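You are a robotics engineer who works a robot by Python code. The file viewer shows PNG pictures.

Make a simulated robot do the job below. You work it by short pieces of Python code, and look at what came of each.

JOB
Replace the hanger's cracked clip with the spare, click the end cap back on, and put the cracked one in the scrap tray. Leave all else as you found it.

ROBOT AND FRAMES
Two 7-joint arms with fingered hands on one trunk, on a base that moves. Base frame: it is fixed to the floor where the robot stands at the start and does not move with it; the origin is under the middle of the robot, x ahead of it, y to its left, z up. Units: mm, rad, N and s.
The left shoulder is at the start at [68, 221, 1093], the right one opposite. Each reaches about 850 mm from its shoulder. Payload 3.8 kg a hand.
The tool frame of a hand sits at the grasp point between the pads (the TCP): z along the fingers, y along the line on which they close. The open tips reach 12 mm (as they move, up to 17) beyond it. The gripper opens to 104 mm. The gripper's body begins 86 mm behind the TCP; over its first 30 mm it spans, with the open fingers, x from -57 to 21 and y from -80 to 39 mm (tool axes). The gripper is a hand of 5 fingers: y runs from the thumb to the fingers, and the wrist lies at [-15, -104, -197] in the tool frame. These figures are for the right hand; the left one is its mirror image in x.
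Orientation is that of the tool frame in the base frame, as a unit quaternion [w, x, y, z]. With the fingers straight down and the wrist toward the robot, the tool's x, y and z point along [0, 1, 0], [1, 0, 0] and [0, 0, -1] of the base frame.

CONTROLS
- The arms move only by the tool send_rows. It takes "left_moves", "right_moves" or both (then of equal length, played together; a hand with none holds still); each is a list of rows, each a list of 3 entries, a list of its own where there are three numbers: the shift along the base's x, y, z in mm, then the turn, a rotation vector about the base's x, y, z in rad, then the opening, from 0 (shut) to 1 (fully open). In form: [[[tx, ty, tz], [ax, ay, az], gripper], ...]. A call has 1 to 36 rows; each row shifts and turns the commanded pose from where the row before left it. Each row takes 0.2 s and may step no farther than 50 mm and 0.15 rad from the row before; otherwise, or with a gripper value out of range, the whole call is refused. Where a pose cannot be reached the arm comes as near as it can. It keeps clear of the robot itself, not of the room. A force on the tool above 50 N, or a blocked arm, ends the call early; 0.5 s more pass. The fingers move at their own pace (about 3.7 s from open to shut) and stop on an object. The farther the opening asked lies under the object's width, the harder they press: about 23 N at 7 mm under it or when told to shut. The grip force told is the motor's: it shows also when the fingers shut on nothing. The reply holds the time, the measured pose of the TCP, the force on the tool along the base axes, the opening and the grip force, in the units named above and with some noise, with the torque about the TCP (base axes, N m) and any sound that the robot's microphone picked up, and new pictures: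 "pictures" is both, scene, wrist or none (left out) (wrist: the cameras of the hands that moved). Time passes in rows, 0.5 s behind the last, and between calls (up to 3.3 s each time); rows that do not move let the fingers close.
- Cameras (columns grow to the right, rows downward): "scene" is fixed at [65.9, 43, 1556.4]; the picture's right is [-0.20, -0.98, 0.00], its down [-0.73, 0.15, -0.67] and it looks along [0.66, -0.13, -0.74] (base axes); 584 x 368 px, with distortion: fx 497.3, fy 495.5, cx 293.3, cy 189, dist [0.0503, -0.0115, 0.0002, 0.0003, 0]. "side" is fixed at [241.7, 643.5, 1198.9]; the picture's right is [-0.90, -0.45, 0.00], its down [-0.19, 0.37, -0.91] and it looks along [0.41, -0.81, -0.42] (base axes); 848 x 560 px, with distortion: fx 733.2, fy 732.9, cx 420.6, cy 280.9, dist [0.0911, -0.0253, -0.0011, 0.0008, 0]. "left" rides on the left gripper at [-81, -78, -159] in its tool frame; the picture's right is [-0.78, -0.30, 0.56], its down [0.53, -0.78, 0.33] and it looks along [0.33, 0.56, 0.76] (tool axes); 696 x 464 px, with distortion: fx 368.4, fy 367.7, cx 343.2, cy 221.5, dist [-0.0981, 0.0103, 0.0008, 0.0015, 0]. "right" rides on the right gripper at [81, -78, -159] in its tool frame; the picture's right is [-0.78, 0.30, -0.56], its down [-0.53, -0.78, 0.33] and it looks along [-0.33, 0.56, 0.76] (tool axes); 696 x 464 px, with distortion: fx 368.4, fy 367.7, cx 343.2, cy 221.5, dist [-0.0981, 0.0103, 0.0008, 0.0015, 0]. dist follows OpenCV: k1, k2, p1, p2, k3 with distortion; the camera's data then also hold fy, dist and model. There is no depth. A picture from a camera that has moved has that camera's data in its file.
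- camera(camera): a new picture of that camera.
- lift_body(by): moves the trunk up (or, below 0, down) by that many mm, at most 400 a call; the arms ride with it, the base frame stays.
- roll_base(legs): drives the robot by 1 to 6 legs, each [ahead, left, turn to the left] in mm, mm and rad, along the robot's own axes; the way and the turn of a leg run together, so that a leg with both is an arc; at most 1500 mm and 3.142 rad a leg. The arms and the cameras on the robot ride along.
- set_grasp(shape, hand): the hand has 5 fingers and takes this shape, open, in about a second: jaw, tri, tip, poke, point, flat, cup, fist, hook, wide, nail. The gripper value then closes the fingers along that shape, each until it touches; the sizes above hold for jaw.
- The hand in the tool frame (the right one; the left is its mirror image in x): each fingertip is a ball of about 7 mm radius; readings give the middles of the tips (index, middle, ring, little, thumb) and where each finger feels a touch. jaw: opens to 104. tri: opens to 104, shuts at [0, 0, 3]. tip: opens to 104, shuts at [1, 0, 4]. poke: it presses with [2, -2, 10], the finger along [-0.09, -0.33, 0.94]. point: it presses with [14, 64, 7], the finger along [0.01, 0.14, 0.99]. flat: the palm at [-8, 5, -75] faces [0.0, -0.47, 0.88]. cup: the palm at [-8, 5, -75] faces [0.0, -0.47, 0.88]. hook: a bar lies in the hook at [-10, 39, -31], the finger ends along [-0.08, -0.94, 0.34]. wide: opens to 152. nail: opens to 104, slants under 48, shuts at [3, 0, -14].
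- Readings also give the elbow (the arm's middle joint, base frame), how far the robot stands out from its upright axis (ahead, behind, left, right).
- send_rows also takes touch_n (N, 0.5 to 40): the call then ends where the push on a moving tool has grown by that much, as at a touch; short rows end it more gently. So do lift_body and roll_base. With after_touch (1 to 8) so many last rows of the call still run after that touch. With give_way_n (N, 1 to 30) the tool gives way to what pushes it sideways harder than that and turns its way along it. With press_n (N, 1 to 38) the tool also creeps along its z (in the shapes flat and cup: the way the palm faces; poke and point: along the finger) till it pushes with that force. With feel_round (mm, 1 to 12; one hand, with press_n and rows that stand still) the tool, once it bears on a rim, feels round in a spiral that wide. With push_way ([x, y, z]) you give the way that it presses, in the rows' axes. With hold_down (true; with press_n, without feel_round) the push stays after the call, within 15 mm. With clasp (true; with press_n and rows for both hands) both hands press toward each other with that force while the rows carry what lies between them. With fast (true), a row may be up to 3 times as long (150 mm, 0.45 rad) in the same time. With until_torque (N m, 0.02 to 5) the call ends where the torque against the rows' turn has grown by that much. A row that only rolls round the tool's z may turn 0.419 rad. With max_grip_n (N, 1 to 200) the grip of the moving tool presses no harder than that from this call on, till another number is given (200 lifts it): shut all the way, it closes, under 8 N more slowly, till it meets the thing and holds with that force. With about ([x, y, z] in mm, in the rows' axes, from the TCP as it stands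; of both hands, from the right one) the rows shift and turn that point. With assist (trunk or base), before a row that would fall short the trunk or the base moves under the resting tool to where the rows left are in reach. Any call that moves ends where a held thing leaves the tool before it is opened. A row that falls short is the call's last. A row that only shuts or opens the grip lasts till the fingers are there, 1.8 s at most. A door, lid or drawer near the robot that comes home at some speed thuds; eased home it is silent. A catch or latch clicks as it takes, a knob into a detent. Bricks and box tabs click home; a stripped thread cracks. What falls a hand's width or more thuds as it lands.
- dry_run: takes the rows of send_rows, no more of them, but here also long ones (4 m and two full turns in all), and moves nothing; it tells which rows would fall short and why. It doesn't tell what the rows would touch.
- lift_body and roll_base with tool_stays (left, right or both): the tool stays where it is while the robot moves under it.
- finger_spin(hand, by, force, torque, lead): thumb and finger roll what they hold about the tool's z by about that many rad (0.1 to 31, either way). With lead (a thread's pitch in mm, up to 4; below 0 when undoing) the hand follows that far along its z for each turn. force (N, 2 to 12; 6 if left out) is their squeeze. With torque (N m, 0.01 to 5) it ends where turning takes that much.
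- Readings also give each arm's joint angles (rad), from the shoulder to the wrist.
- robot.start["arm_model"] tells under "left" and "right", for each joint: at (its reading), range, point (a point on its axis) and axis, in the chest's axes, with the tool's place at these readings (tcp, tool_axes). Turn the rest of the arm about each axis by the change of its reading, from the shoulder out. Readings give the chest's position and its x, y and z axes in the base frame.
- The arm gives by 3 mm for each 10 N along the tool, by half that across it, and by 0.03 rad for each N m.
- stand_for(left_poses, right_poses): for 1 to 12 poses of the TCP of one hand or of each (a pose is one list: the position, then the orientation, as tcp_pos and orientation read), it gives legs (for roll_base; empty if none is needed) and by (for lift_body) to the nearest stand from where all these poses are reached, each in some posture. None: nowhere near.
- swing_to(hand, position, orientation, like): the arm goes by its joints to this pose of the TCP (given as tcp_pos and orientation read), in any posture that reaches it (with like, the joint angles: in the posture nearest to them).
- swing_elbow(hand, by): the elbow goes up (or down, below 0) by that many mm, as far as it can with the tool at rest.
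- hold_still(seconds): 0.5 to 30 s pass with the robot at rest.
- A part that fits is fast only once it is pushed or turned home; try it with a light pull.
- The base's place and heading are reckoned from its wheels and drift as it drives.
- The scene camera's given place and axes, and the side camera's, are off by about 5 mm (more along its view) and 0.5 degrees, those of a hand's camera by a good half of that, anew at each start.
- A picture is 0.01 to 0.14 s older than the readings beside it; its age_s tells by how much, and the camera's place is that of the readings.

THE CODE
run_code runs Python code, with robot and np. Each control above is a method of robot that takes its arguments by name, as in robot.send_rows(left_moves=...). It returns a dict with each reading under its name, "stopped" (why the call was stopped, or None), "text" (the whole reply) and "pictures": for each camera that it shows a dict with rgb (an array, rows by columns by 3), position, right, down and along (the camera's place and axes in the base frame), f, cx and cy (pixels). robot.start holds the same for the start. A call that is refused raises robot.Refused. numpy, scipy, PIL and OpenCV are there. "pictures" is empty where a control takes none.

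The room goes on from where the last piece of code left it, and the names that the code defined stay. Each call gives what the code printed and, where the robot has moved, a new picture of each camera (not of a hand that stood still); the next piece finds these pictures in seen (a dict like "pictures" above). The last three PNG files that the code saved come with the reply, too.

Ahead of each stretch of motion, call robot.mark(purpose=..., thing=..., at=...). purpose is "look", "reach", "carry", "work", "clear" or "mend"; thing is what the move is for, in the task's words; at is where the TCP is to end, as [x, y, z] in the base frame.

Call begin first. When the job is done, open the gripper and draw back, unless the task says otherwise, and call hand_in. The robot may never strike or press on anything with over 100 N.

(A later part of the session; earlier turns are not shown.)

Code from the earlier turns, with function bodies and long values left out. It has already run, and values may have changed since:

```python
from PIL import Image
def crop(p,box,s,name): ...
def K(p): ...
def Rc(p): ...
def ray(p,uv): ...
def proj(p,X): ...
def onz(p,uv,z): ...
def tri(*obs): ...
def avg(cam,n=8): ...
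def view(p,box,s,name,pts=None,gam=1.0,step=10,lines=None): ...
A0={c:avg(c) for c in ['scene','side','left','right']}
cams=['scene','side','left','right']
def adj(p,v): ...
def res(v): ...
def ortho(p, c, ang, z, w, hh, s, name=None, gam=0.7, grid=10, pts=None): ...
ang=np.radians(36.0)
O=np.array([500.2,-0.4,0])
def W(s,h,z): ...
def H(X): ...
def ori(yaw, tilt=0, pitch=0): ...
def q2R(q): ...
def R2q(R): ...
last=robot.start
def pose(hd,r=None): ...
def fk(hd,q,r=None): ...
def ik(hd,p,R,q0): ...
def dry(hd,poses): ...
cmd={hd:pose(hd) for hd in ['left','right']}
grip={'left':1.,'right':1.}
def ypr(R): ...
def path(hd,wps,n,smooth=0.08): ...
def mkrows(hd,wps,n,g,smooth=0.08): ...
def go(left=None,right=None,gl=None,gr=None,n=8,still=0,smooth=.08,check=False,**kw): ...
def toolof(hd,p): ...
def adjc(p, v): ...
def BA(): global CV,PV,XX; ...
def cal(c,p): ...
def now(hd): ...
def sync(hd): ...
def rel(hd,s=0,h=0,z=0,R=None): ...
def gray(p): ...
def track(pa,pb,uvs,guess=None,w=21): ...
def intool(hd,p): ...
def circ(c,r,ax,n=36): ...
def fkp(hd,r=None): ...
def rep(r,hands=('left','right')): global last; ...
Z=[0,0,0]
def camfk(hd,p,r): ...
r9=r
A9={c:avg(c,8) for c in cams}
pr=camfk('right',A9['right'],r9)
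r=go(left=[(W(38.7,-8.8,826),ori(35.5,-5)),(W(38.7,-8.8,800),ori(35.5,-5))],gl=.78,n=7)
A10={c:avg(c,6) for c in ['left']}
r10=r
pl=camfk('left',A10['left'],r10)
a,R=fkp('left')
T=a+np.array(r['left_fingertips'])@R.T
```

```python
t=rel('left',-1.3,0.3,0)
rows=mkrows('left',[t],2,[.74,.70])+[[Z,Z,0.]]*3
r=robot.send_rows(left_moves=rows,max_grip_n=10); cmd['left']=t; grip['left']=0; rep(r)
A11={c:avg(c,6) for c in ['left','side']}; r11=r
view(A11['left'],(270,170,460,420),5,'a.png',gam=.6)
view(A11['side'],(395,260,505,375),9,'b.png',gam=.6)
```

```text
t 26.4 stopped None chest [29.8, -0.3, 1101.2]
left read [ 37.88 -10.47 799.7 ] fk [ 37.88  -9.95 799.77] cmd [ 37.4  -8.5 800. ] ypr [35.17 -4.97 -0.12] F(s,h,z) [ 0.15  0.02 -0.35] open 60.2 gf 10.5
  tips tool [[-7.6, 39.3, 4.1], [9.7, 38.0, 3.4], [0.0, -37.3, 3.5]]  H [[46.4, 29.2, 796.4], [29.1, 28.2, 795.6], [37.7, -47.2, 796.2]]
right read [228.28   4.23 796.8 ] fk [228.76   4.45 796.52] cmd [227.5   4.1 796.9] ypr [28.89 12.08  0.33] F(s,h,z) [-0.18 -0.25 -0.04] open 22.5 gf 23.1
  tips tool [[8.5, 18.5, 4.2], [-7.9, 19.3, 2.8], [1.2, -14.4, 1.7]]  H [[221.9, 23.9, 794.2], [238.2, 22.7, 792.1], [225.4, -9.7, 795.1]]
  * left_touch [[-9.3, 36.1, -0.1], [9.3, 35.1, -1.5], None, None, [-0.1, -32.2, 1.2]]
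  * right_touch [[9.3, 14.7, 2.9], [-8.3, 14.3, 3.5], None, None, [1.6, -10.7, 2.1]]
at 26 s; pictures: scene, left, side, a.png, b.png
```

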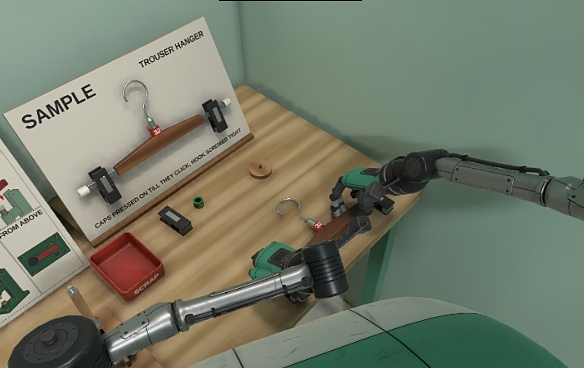

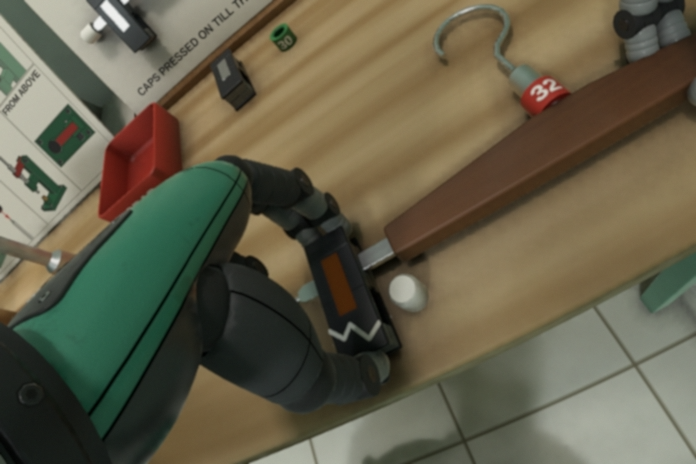

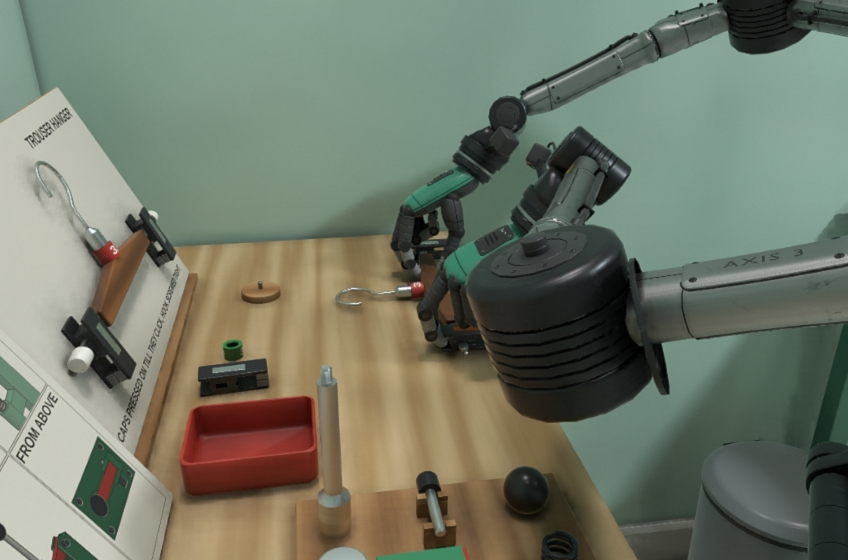

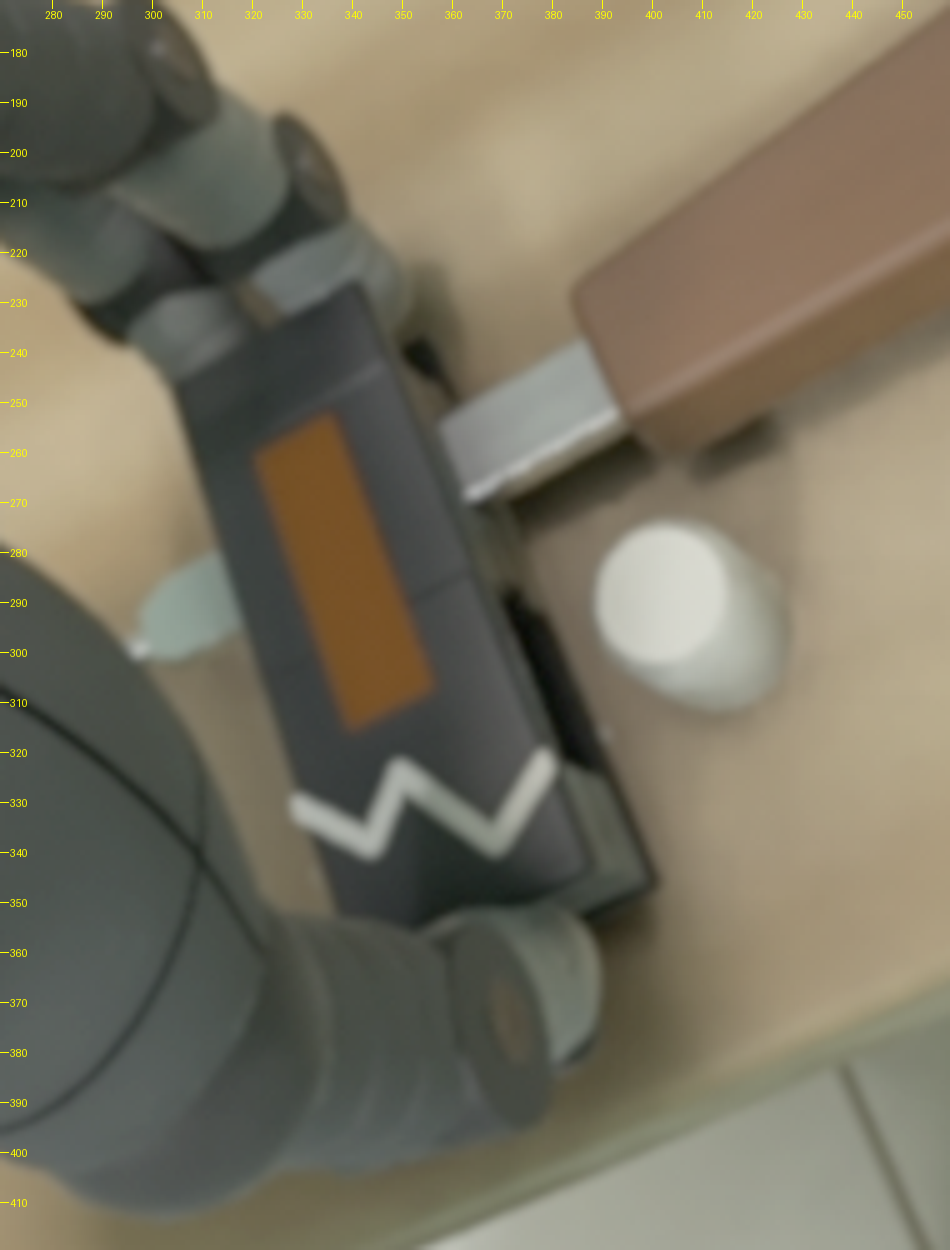

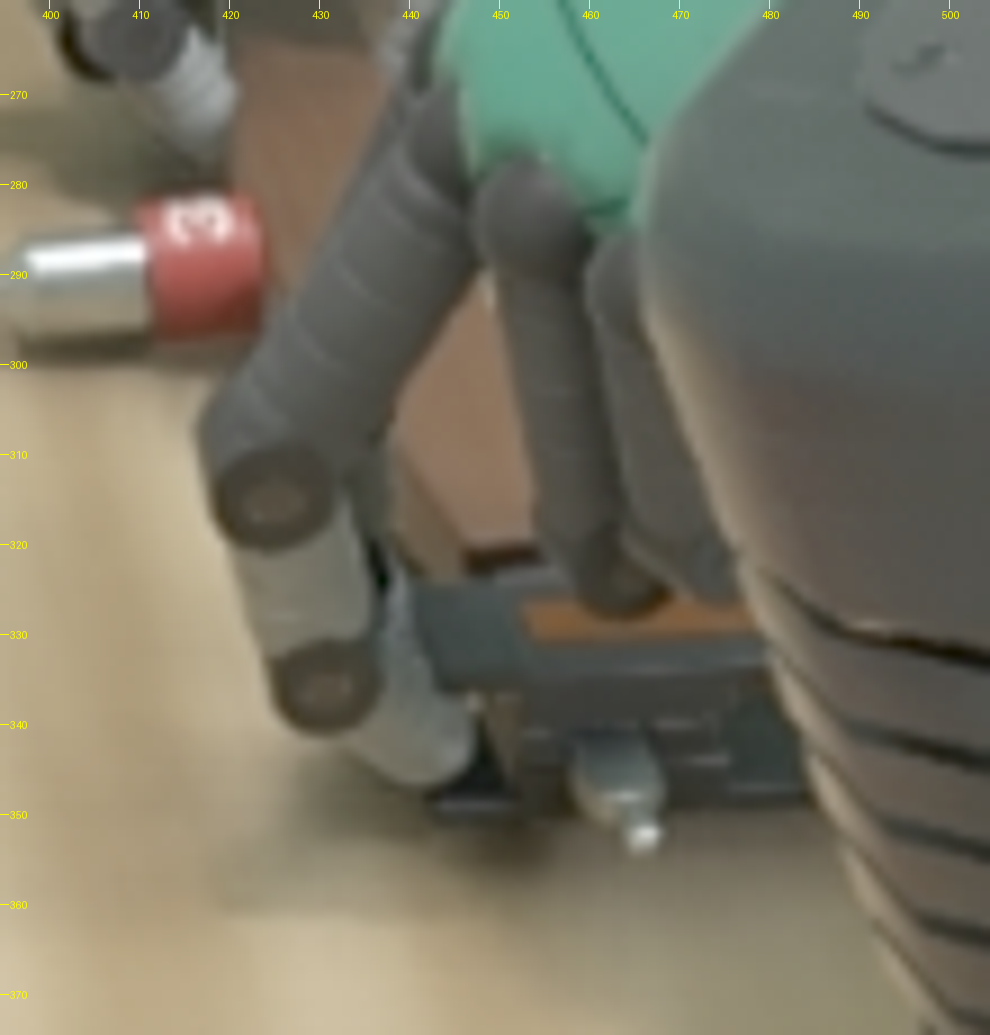

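```python
robot.mark(purpose='work',thing='cracked clip (slide off the bar)',at=W(-22,-9,801).round().tolist())
r=go(left=[rel('left',-8,0,0.7),rel('left',-59,0,0.7)],n=12,touch_n=7,smooth=0)
A12={c:avg(c,6) for c in cams}; r12=r
view(A12['left'],(270,150,540,400),4.5,'a.png',gam=.6)
view(A12['side'],(395,260,515,395),8,'b.png',gam=.6)
```

```text
t 29.4 stopped None chest [29.8, -0.2, 1101.1]
left read [-22.13  -9.02 801.1 ] fk [-21.77  -8.29 801.56] cmd [-21.6  -8.5 800.7] ypr [35.27 -4.97 -0.12] F(s,h,z) [0.29 0.4  0.8 ] open 60.2 gf 9.8
  tips tool [[-7.6, 39.3, 4.1], [9.7, 38.0, 3.4], [0.7, -36.6, 3.3]]  H [[-13.4, 30.9, 798.2], [-30.7, 29.8, 797.4], [-22.6, -44.9, 798.2]]
right read [228.22   4.15 796.7 ] fk [229.24   3.86 795.55] cmd [227.5   4.1 796.9] ypr [28.89 12.08  0.33] F(s,h,z) [-0.07  0.42  0.2 ] open 22.5 gf 23.7
  tips tool [[8.5, 18.5, 4.2], [-7.9, 19.3, 2.8], [1.2, -14.4, 1.7]]  H [[222.4, 23.4, 793.2], [238.7, 22.1, 791.1], [225.9, -10.2, 794.2]]
  * left_touch [[-8.6, 36.7, -0.5], [9.4, 35.3, 2.6], None, None, [0.1, -31.3, 1.5]]
  * right_touch [[8.9, 14.5, 2.7], [-8.0, 13.8, 2.8], None, None, [1.2, -10.4, 1.7]]
at 29 s; pictures: scene, left, side, a.png, b.png
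```

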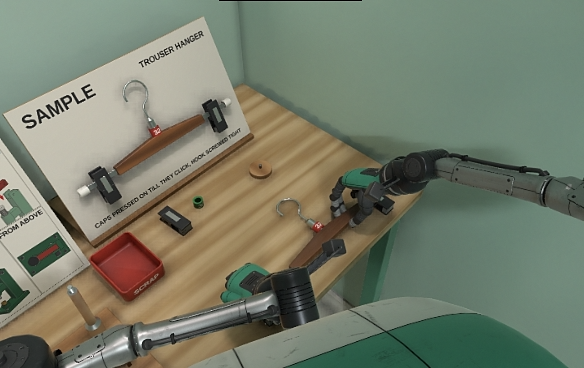

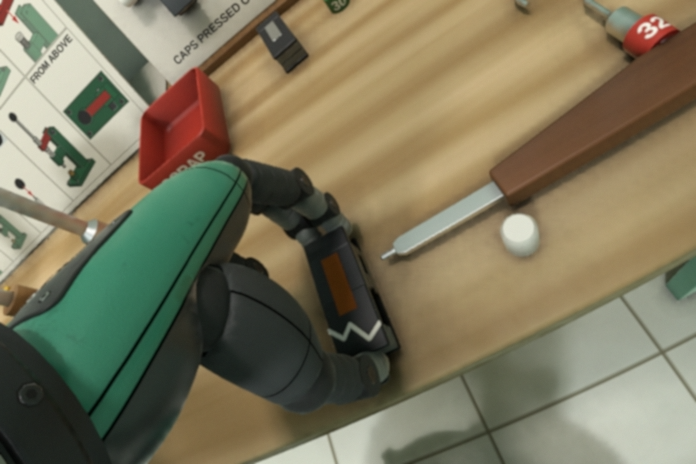

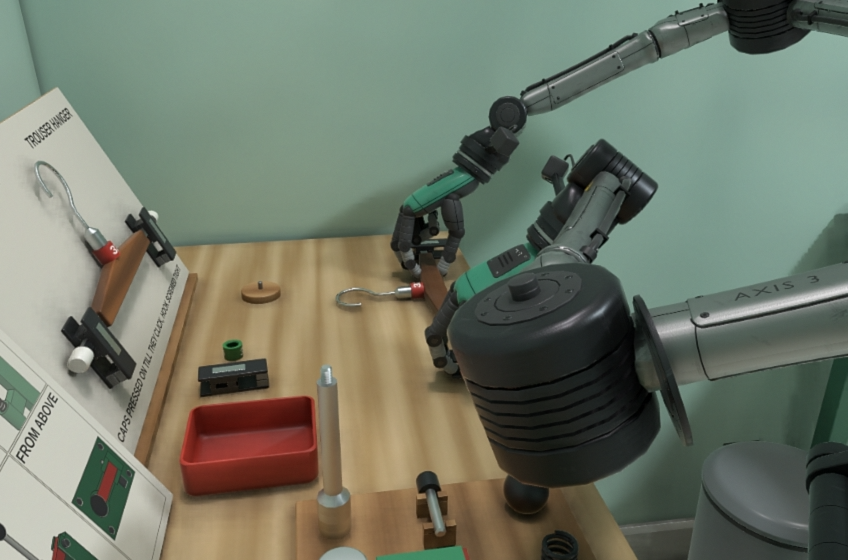

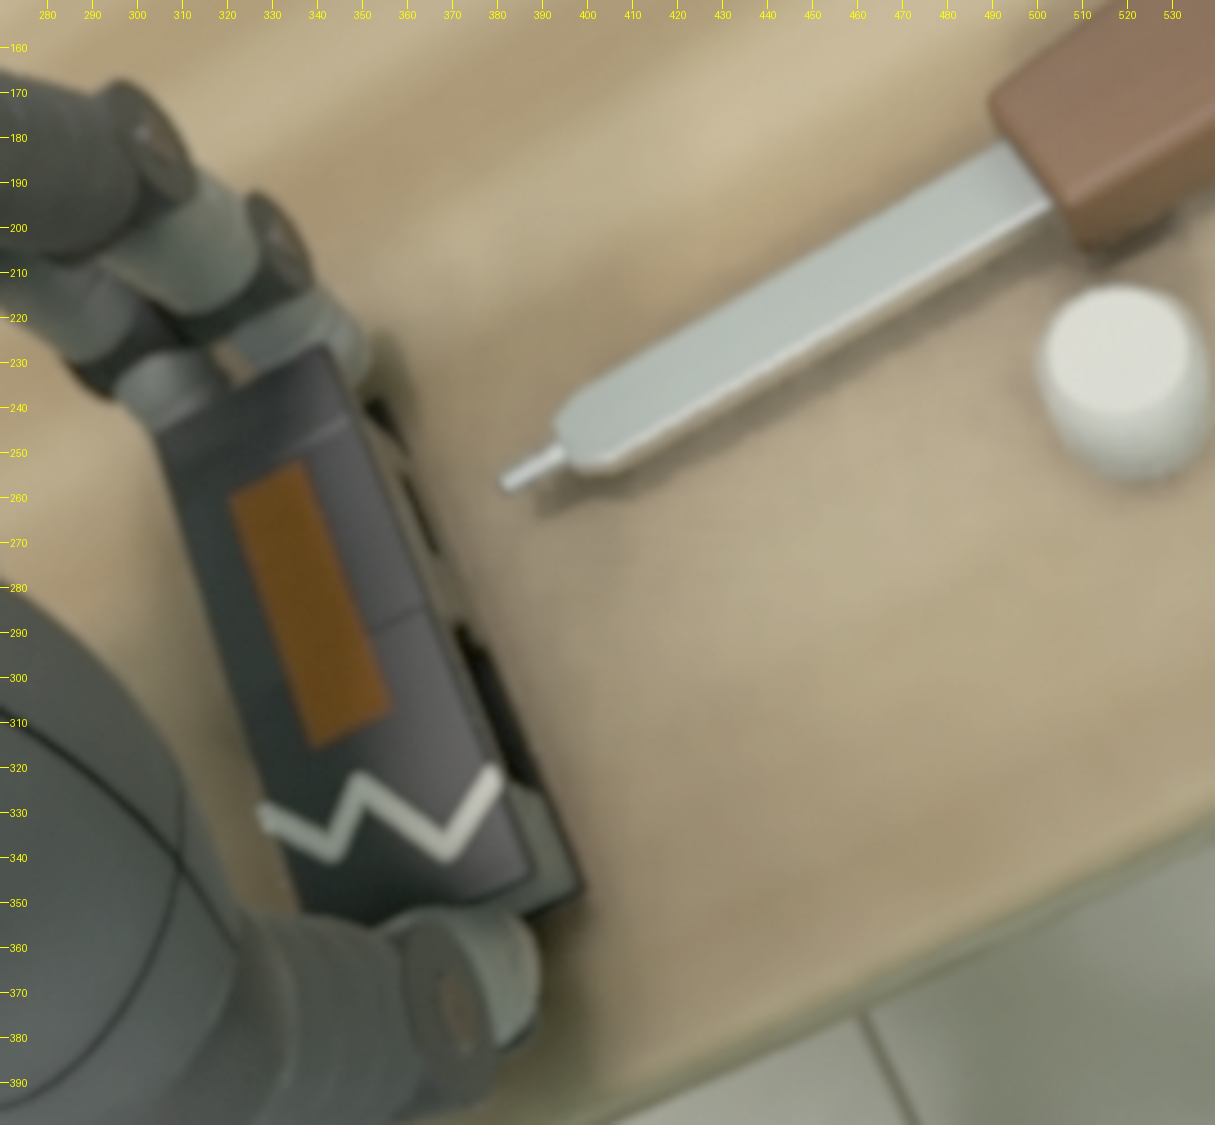

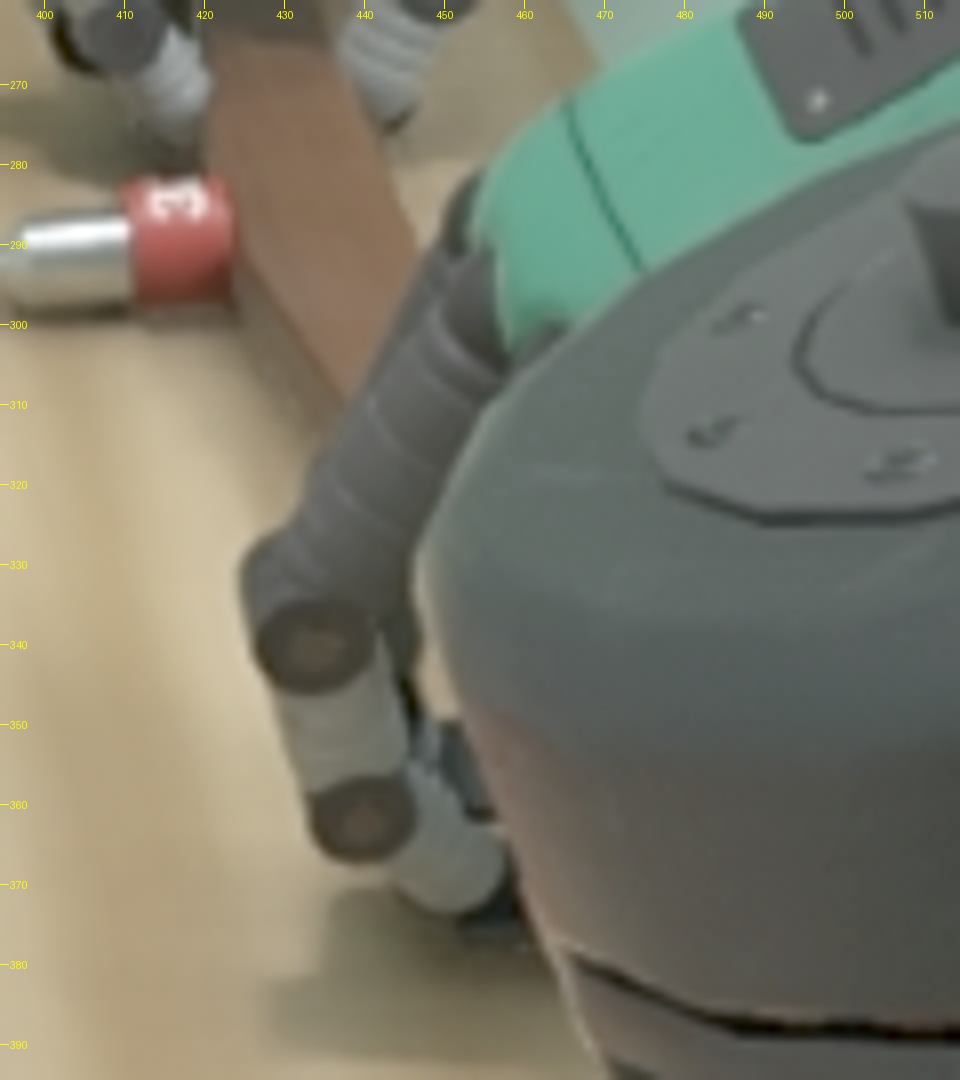

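```python
C0={c:cal(c,A0[c]) for c in cams}
def mosaic(ims,name):
    w=sum(i.width for i in ims);h=max(i.height for i in ims);M=Image.new('RGB',(w,h));x=0
    for i in ims: M.paste(i,(x,0));x+=i.width
    M.save(name)
for z,nm in [(813,'a.png'),(785,'b.png')]:
    mosaic([ortho(p,O,ang,z,(-185,-65),(150,305),4) for p in [cal('scene',A12['scene']),C0['left'],cal('side',A12['side'])]],nm)
q=np.array(last['left_joint angles'])
for p,R in [(W(-127,223,860),ori(61,0)),(W(-127,223,805),ori(61,0)),(W(-127,223,805),ori(36,0)),(W(-3,248,800),ori(40.5,-5))]:
    q,e,el=ik('left',p,R,q); print(q,round(e,2),el,H(fk('left',q)[2][5]))
```

```text
[ 1.51  0.67 -1.32  1.57  0.74 -1.85  1.81] 0.0 [-420.64   68.64 1035.91] [ -96.35  122.11 1057.19]
[ 1.43  0.66 -1.36  1.54  0.69 -1.76  1.86] 0.0 [-420.22   63.77 1015.42] [ -96.35  122.11 1002.19]
[ 1.43  0.82 -1.39  1.7   0.68 -1.49  1.53] 0.0 [-466.01   64.22 1023.6 ] [-141.89  118.63 1002.21]
[ 1.48  0.39 -1.39  1.16  0.66 -1.4   1.56] 0.0 [-342.28   49.86 1017.74] [-26.73 141.44 995.16]
at 29 s; pictures: a.png, b.png
```

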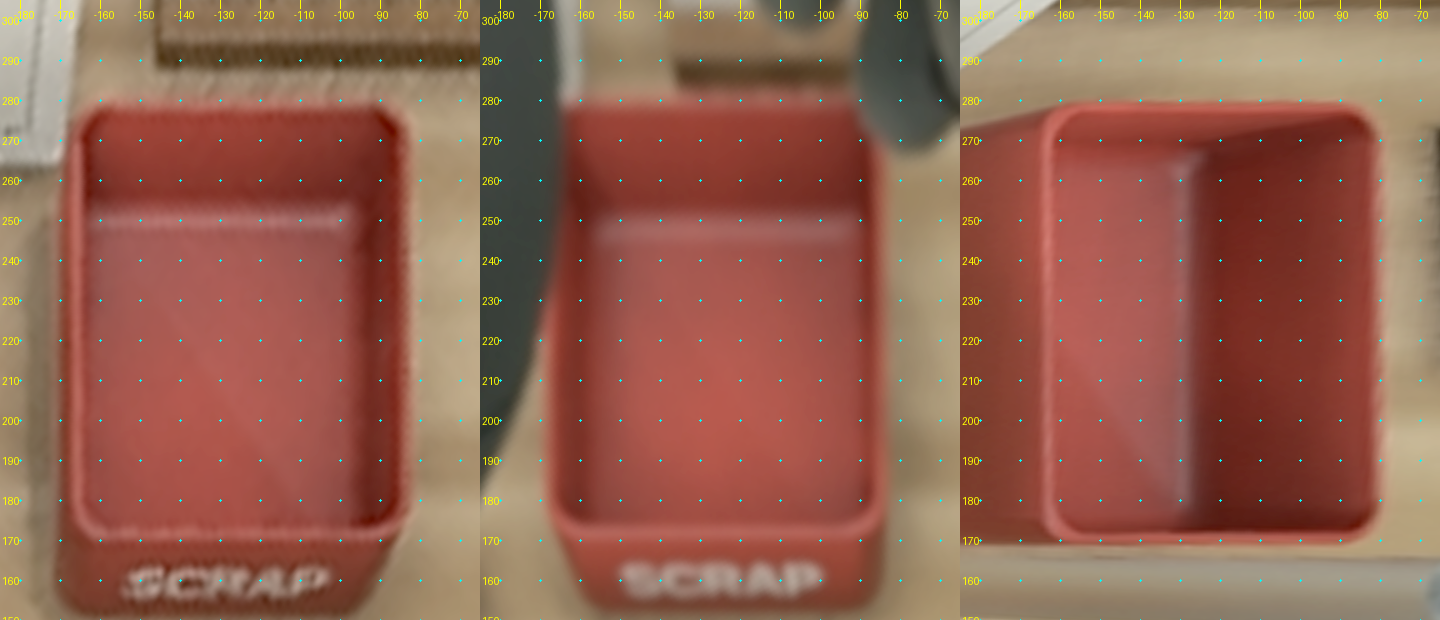

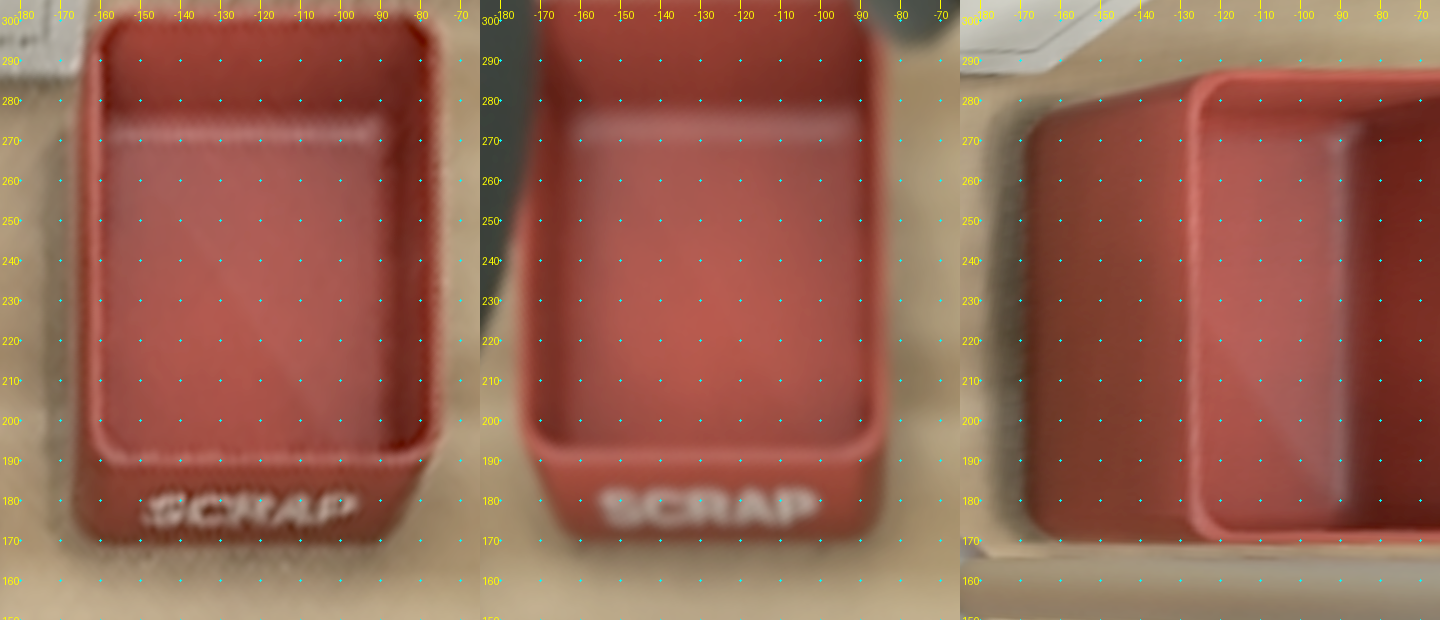

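```python
tp=W(-124,224.5,817)
robot.mark(purpose='carry',thing='cracked clip to the scrap tray',at=tp.round().tolist())
wp=[(W(-30,0,850),ori(35.5,-5)),(W(-120,215,858),ori(36,-3)),(W(-124,224.5,838),ori(36,-3))]
go(left=wp,n=12,check=True)
r=go(left=wp,n=12,smooth=.05)
r=go(left=[(tp,ori(36,-3))],n=4,touch_n=3)
A13={c:avg(c,8) for c in cams}; r13=r
view(A13['left'],(200,120,520,440),3,'a.png',gam=.6,step=20)
```

```text
every row is in reach
left fingertips at the last pose, as now bent (base frame): [[645.0, 248.0, 835.0], [633.0, 260.0, 834.0], [588.0, 252.0, 903.0], [580.0, 262.0, 907.0], [578.0, 211.0, 836.0]]
t 32.4 stopped None chest [29.6, -0.0, 1100.8]
left read [-123.58  225.63  837.2 ] fk [-124.32  225.3   838.02] cmd [-124.   224.5  838. ] ypr [36.1  -3.02 -0.12] F(s,h,z) [0.62 0.17 0.2 ] open 60.0 gf 10.1
  tips tool [[-9.0, 39.3, 4.6], [8.5, 37.5, 3.3], [-0.8, -36.5, 3.3]]  H [[-115.1, 264.6, 834.0], [-132.7, 262.8, 834.4], [-123.3, 188.8, 834.6]]
right read [228.28   4.23 796.8 ] fk [228.91   3.56 796.45] cmd [227.5   4.1 796.9] ypr [28.89 12.08  0.33] F(s,h,z) [ 0.49 -0.35 -0.4 ] open 22.3 gf 22.3
  tips tool [[8.5, 18.5, 4.2], [-9.3, 18.6, 2.9], [1.2, -14.4, 1.7]]  H [[222.1, 23.1, 794.1], [239.7, 20.9, 791.6], [225.6, -10.5, 795.1]]
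  * left_touch [[-9.2, 36.0, 0.1], [5.7, 35.8, 3.2], None, None, [0.4, -32.3, 0.7]]
  * right_touch [[8.5, 14.9, 4.3], [-8.3, 13.8, 2.9], None, None, [1.4, -10.3, 2.1]]
t 33.8 stopped None chest [29.5, 0.2, 1100.8]
left read [-125.73  226.08  817.8 ] fk [-124.88  224.44  818.84] cmd [-124.   224.5  817. ] ypr [36.09 -2.97 -0.23] F(s,h,z) [ 0.46 -0.21  0.1 ] open 60.0 gf 10.0
  tips tool [[-9.0, 39.3, 4.6], [8.5, 37.5, 3.3], [-0.8, -36.5, 3.3]]  H [[-115.7, 263.8, 814.9], [-133.2, 261.9, 815.2], [-123.9, 188.0, 815.4]]
right read [228.22   4.15 796.8 ] fk [228.71   3.58 796.49] cmd [227.5   4.1 796.9] ypr [28.89 12.08  0.33] F(s,h,z) [-0.5  -0.01  0.1 ] open 22.3 gf 23.2
  tips tool [[8.5, 18.5, 4.2], [-9.3, 18.6, 2.9], [1.2, -14.4, 1.7]]  H [[221.9, 23.1, 794.1], [239.5, 21.0, 791.6], [225.4, -10.5, 795.1]]
  * left_touch [[-8.6, 36.1, 1.0], [5.6, 35.9, 3.0], None, None, [0.0, -32.5, 1.3]]
  * right_touch [[8.2, 14.7, 3.7], [-8.4, 13.4, 3.0], None, None, [0.7, -10.1, 1.8]]
at 34 s; pictures: scene, left, side, a.png
```

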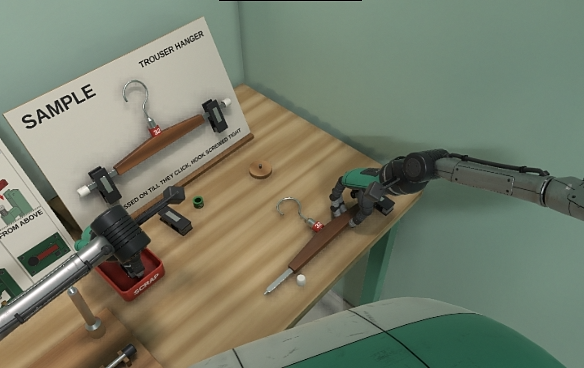

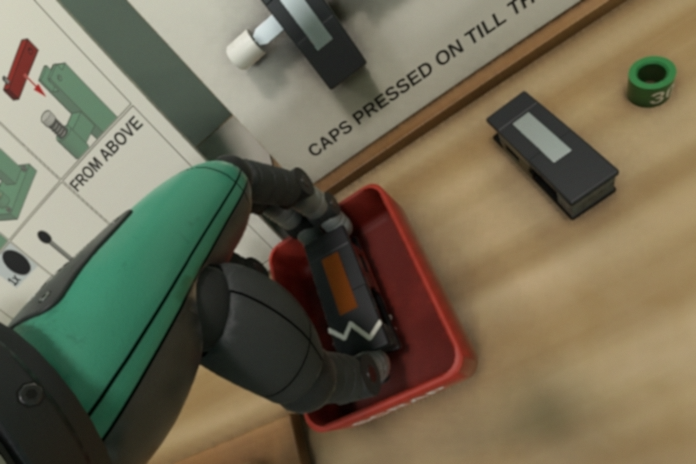

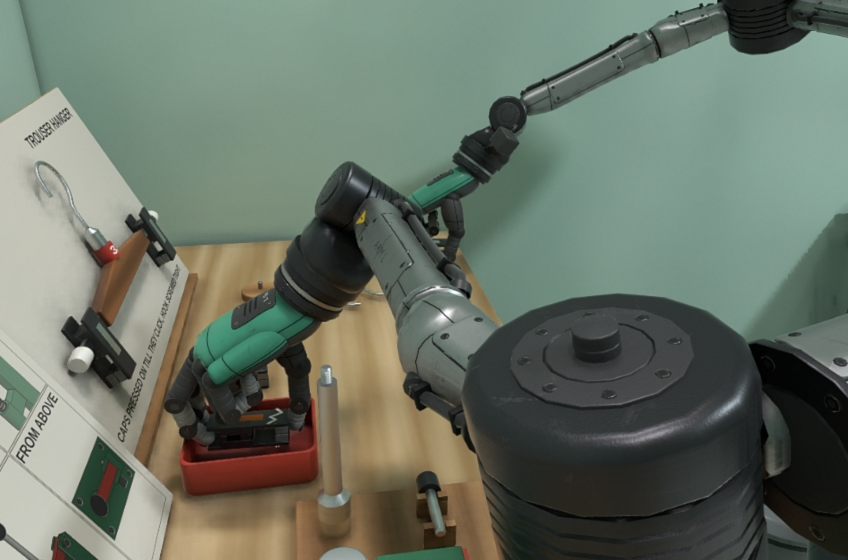

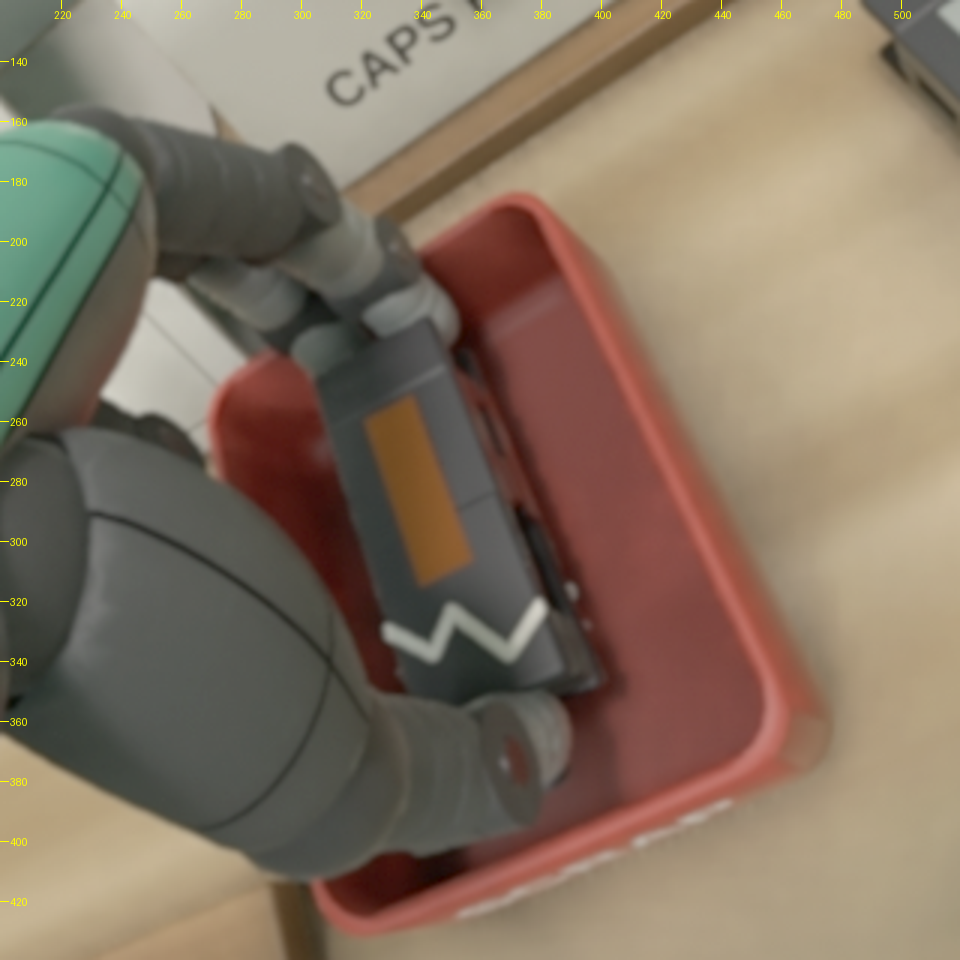

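```python
pl=camfk('left',A13['left'],r13)
mosaic([ortho(p,O,ang,802.5,(-35,35),(200,300),8,grid=5,gam=.55) for p in [pl,cal('scene',A12['scene'])]],'a.png')
view(A13['scene'],(250,255,320,315),14,'b.png',gam=.8)
view(A13['side'],(150,330,340,500),6,'c.png',gam=.6)
```

```text
at 34 s; pictures: a.png, b.png, c.png
```

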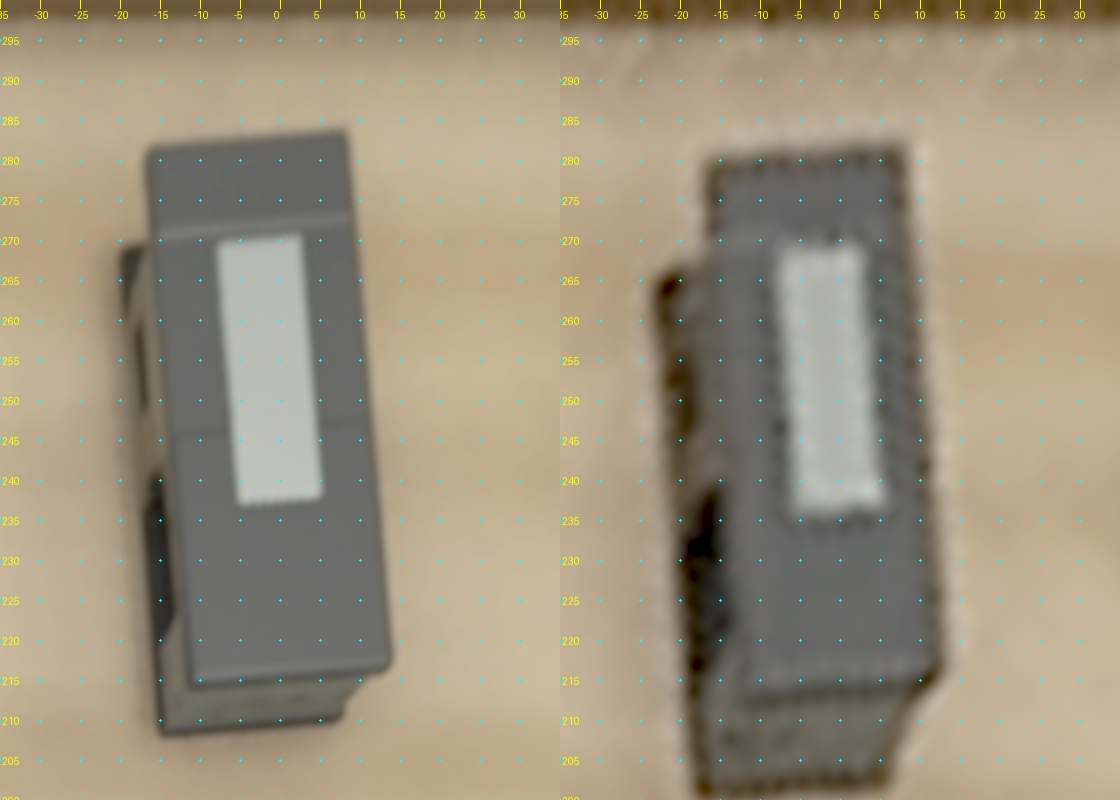

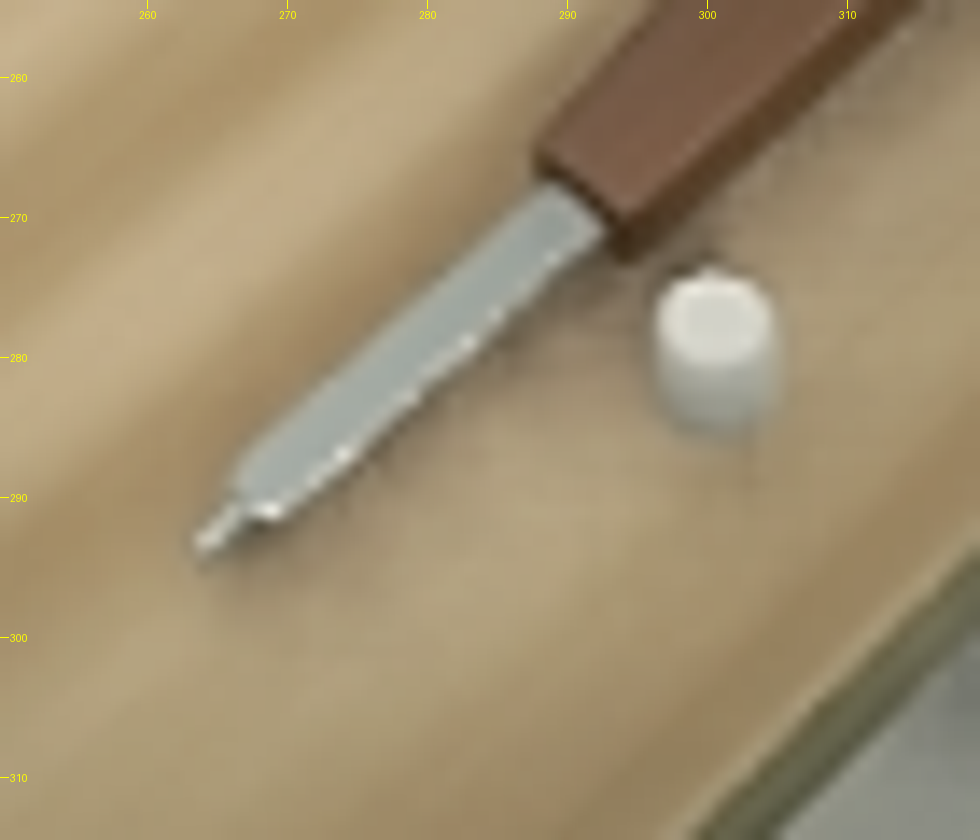

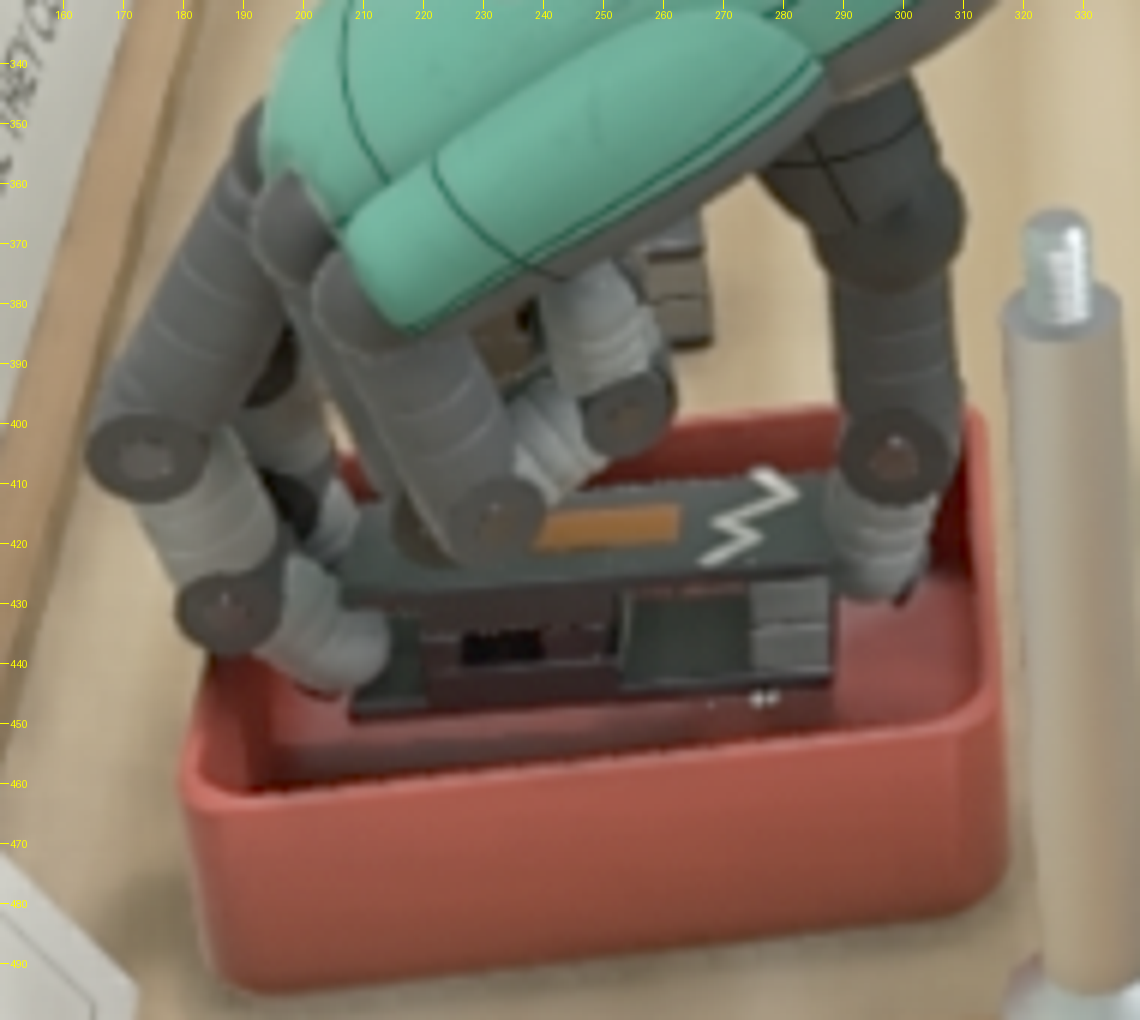

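```python
robot.mark(purpose='clear',thing='cracked clip',at=W(-124,224,850).round().tolist())
r=robot.send_rows(left_moves=[[Z,Z,.71]]*2); grip['left']=.71; rep(r,['left'])
if 'left_touch' not in r:
    tp=W(-1.9,246.9,800)
    robot.mark(purpose='reach',thing='spare clip',at=tp.round().tolist())
    r=go(left=[(W(-120,224,850),ori(36.5,-3)),(W(-12,244,850),ori(40,-5)),(W(-1.9,246.9,826),ori(40.3,-5))],gl=[.71]*3+[.77]*6,n=9,smooth=.06)
    A14={c:avg(c,8) for c in cams}; r14=r
    pl=camfk('left',A14['left'],r14); a,R=fkp('left'); T=a+np.array(r['left_fingertips'])@R.T
    ortho(pl,O,ang,802.5,(-45,45),(185,320),7,'a.png',grid=5,pts=T[[0,1,4]])
```

```text
t 35.5 stopped None chest [29.5, 0.1, 1100.8]
left read [-125.67  226.16  818.1 ] fk [-124.29  224.11  819.01] cmd [-124.   224.5  817. ] ypr [36.09 -2.82 -0.28] F(s,h,z) [ 0.03  0.04 -0.03] open 70.9 gf 0.0
  tips tool [[-9.0, 44.2, 4.4], [9.0, 42.8, 3.2], [0.3, -44.3, 3.4]]  H [[-115.1, 268.3, 815.3], [-133.1, 266.9, 815.6], [-124.4, 179.8, 815.4]]
  * left_touch [None, [8.6, 52.6, 3.2], None, None, [-3.7, -51.9, 2.7]]
  * right_touch [[9.0, 14.6, 4.1], [-8.6, 13.7, 3.6], None, None, [1.3, -10.1, 1.8]]
at 36 s; pictures: scene, left, side
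```

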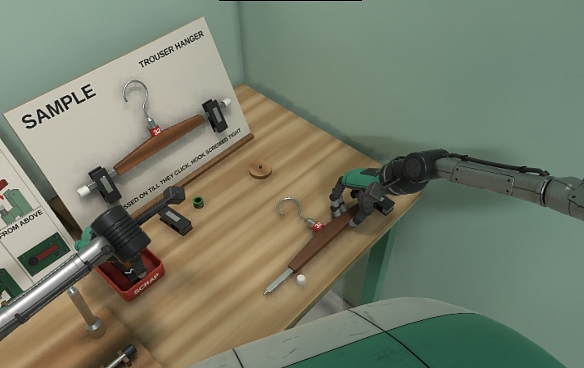

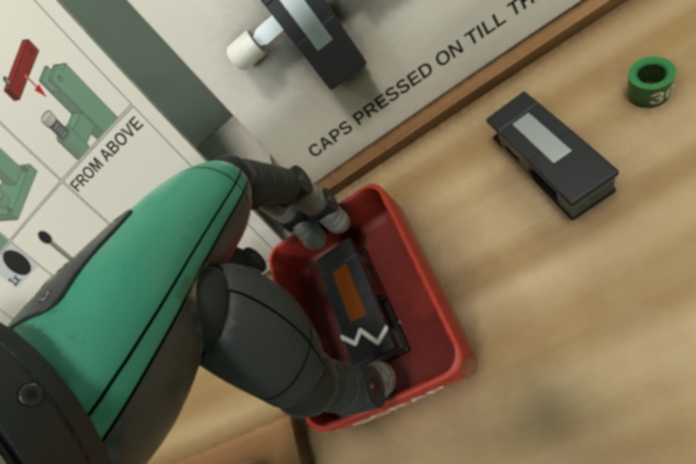

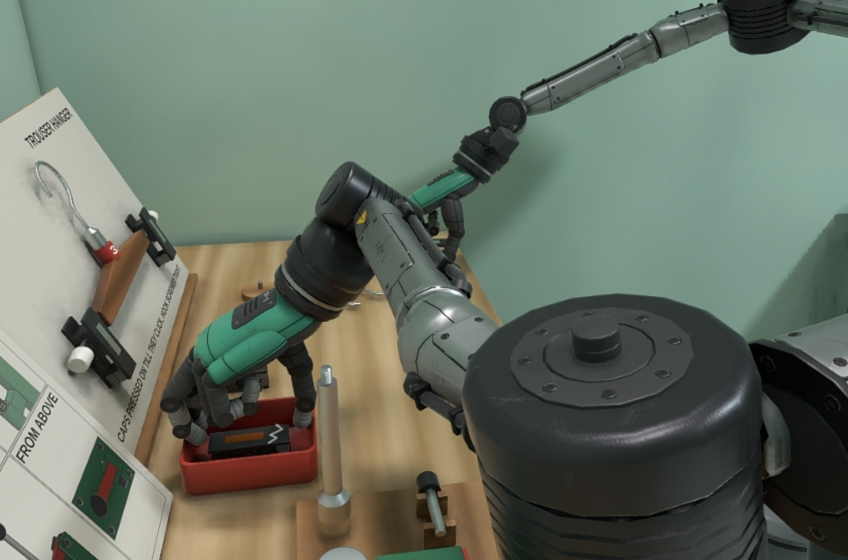

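```python
tp=W(-1.9,246.9,800)
robot.mark(purpose='reach',thing='spare clip',at=tp.round().tolist())
r=go(left=[(W(-123,224.5,852),ori(36.2,-3)),(W(-12,244,852),ori(40,-5)),(W(-1.9,246.9,824),ori(40.3,-5))],gl=[.66]*3+[.77]*7,n=10,smooth=.06)
A14={c:avg(c,8) for c in cams}; r14=r
pl=camfk('left',A14['left'],r14); a,R=fkp('left'); T=a+np.array(r['left_fingertips'])@R.T
ortho(pl,O,ang,802.5,(-45,45),(185,320),7,'a.png',grid=5,pts=T[[0,1,4]])
```

```text
t 36.4 stopped stopped in row 3 (left hand): the held thing left the tool; the commanded pose is now the measured one chest [29.6, -0.1, 1100.8]
left read [-116.93  224.75  847.2 ] fk [-118.3   224.7   846.84] cmd [ -1.9 246.9 824. ] ypr [35.99 -2.82 -0.28] F(s,h,z) [-0.15  0.48  0.7 ] open 67.3 gf 0.1
  tips tool [[-9.8, 41.2, 4.4], [9.0, 41.5, 4.4], [0.2, -40.8, 3.0]]  H [[-108.3, 265.9, 843.1], [-127.1, 266.2, 842.2], [-118.3, 183.9, 843.7]]
right read [228.44   4.11 796.7 ] fk [228.97   3.52 796.43] cmd [227.5   4.1 796.9] ypr [28.89 12.08  0.33] F(s,h,z) [-0.89 -0.71 -0.3 ] open 22.3 gf 23.2
  tips tool [[8.5, 18.5, 4.2], [-9.3, 18.6, 2.9], [1.2, -14.4, 1.7]]  H [[222.2, 23.0, 794.1], [239.7, 20.9, 791.6], [225.6, -10.6, 795.1]]
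  * right_touch [[9.3, 15.2, 4.1], [-8.6, 14.7, 3.3], None, None, [1.0, -9.8, 2.5]]
  * stopped in row 3 (left hand) the held thing left the tool; the commanded pose is now the measured one
at 37 s; pictures: scene, left, side, a.png
```

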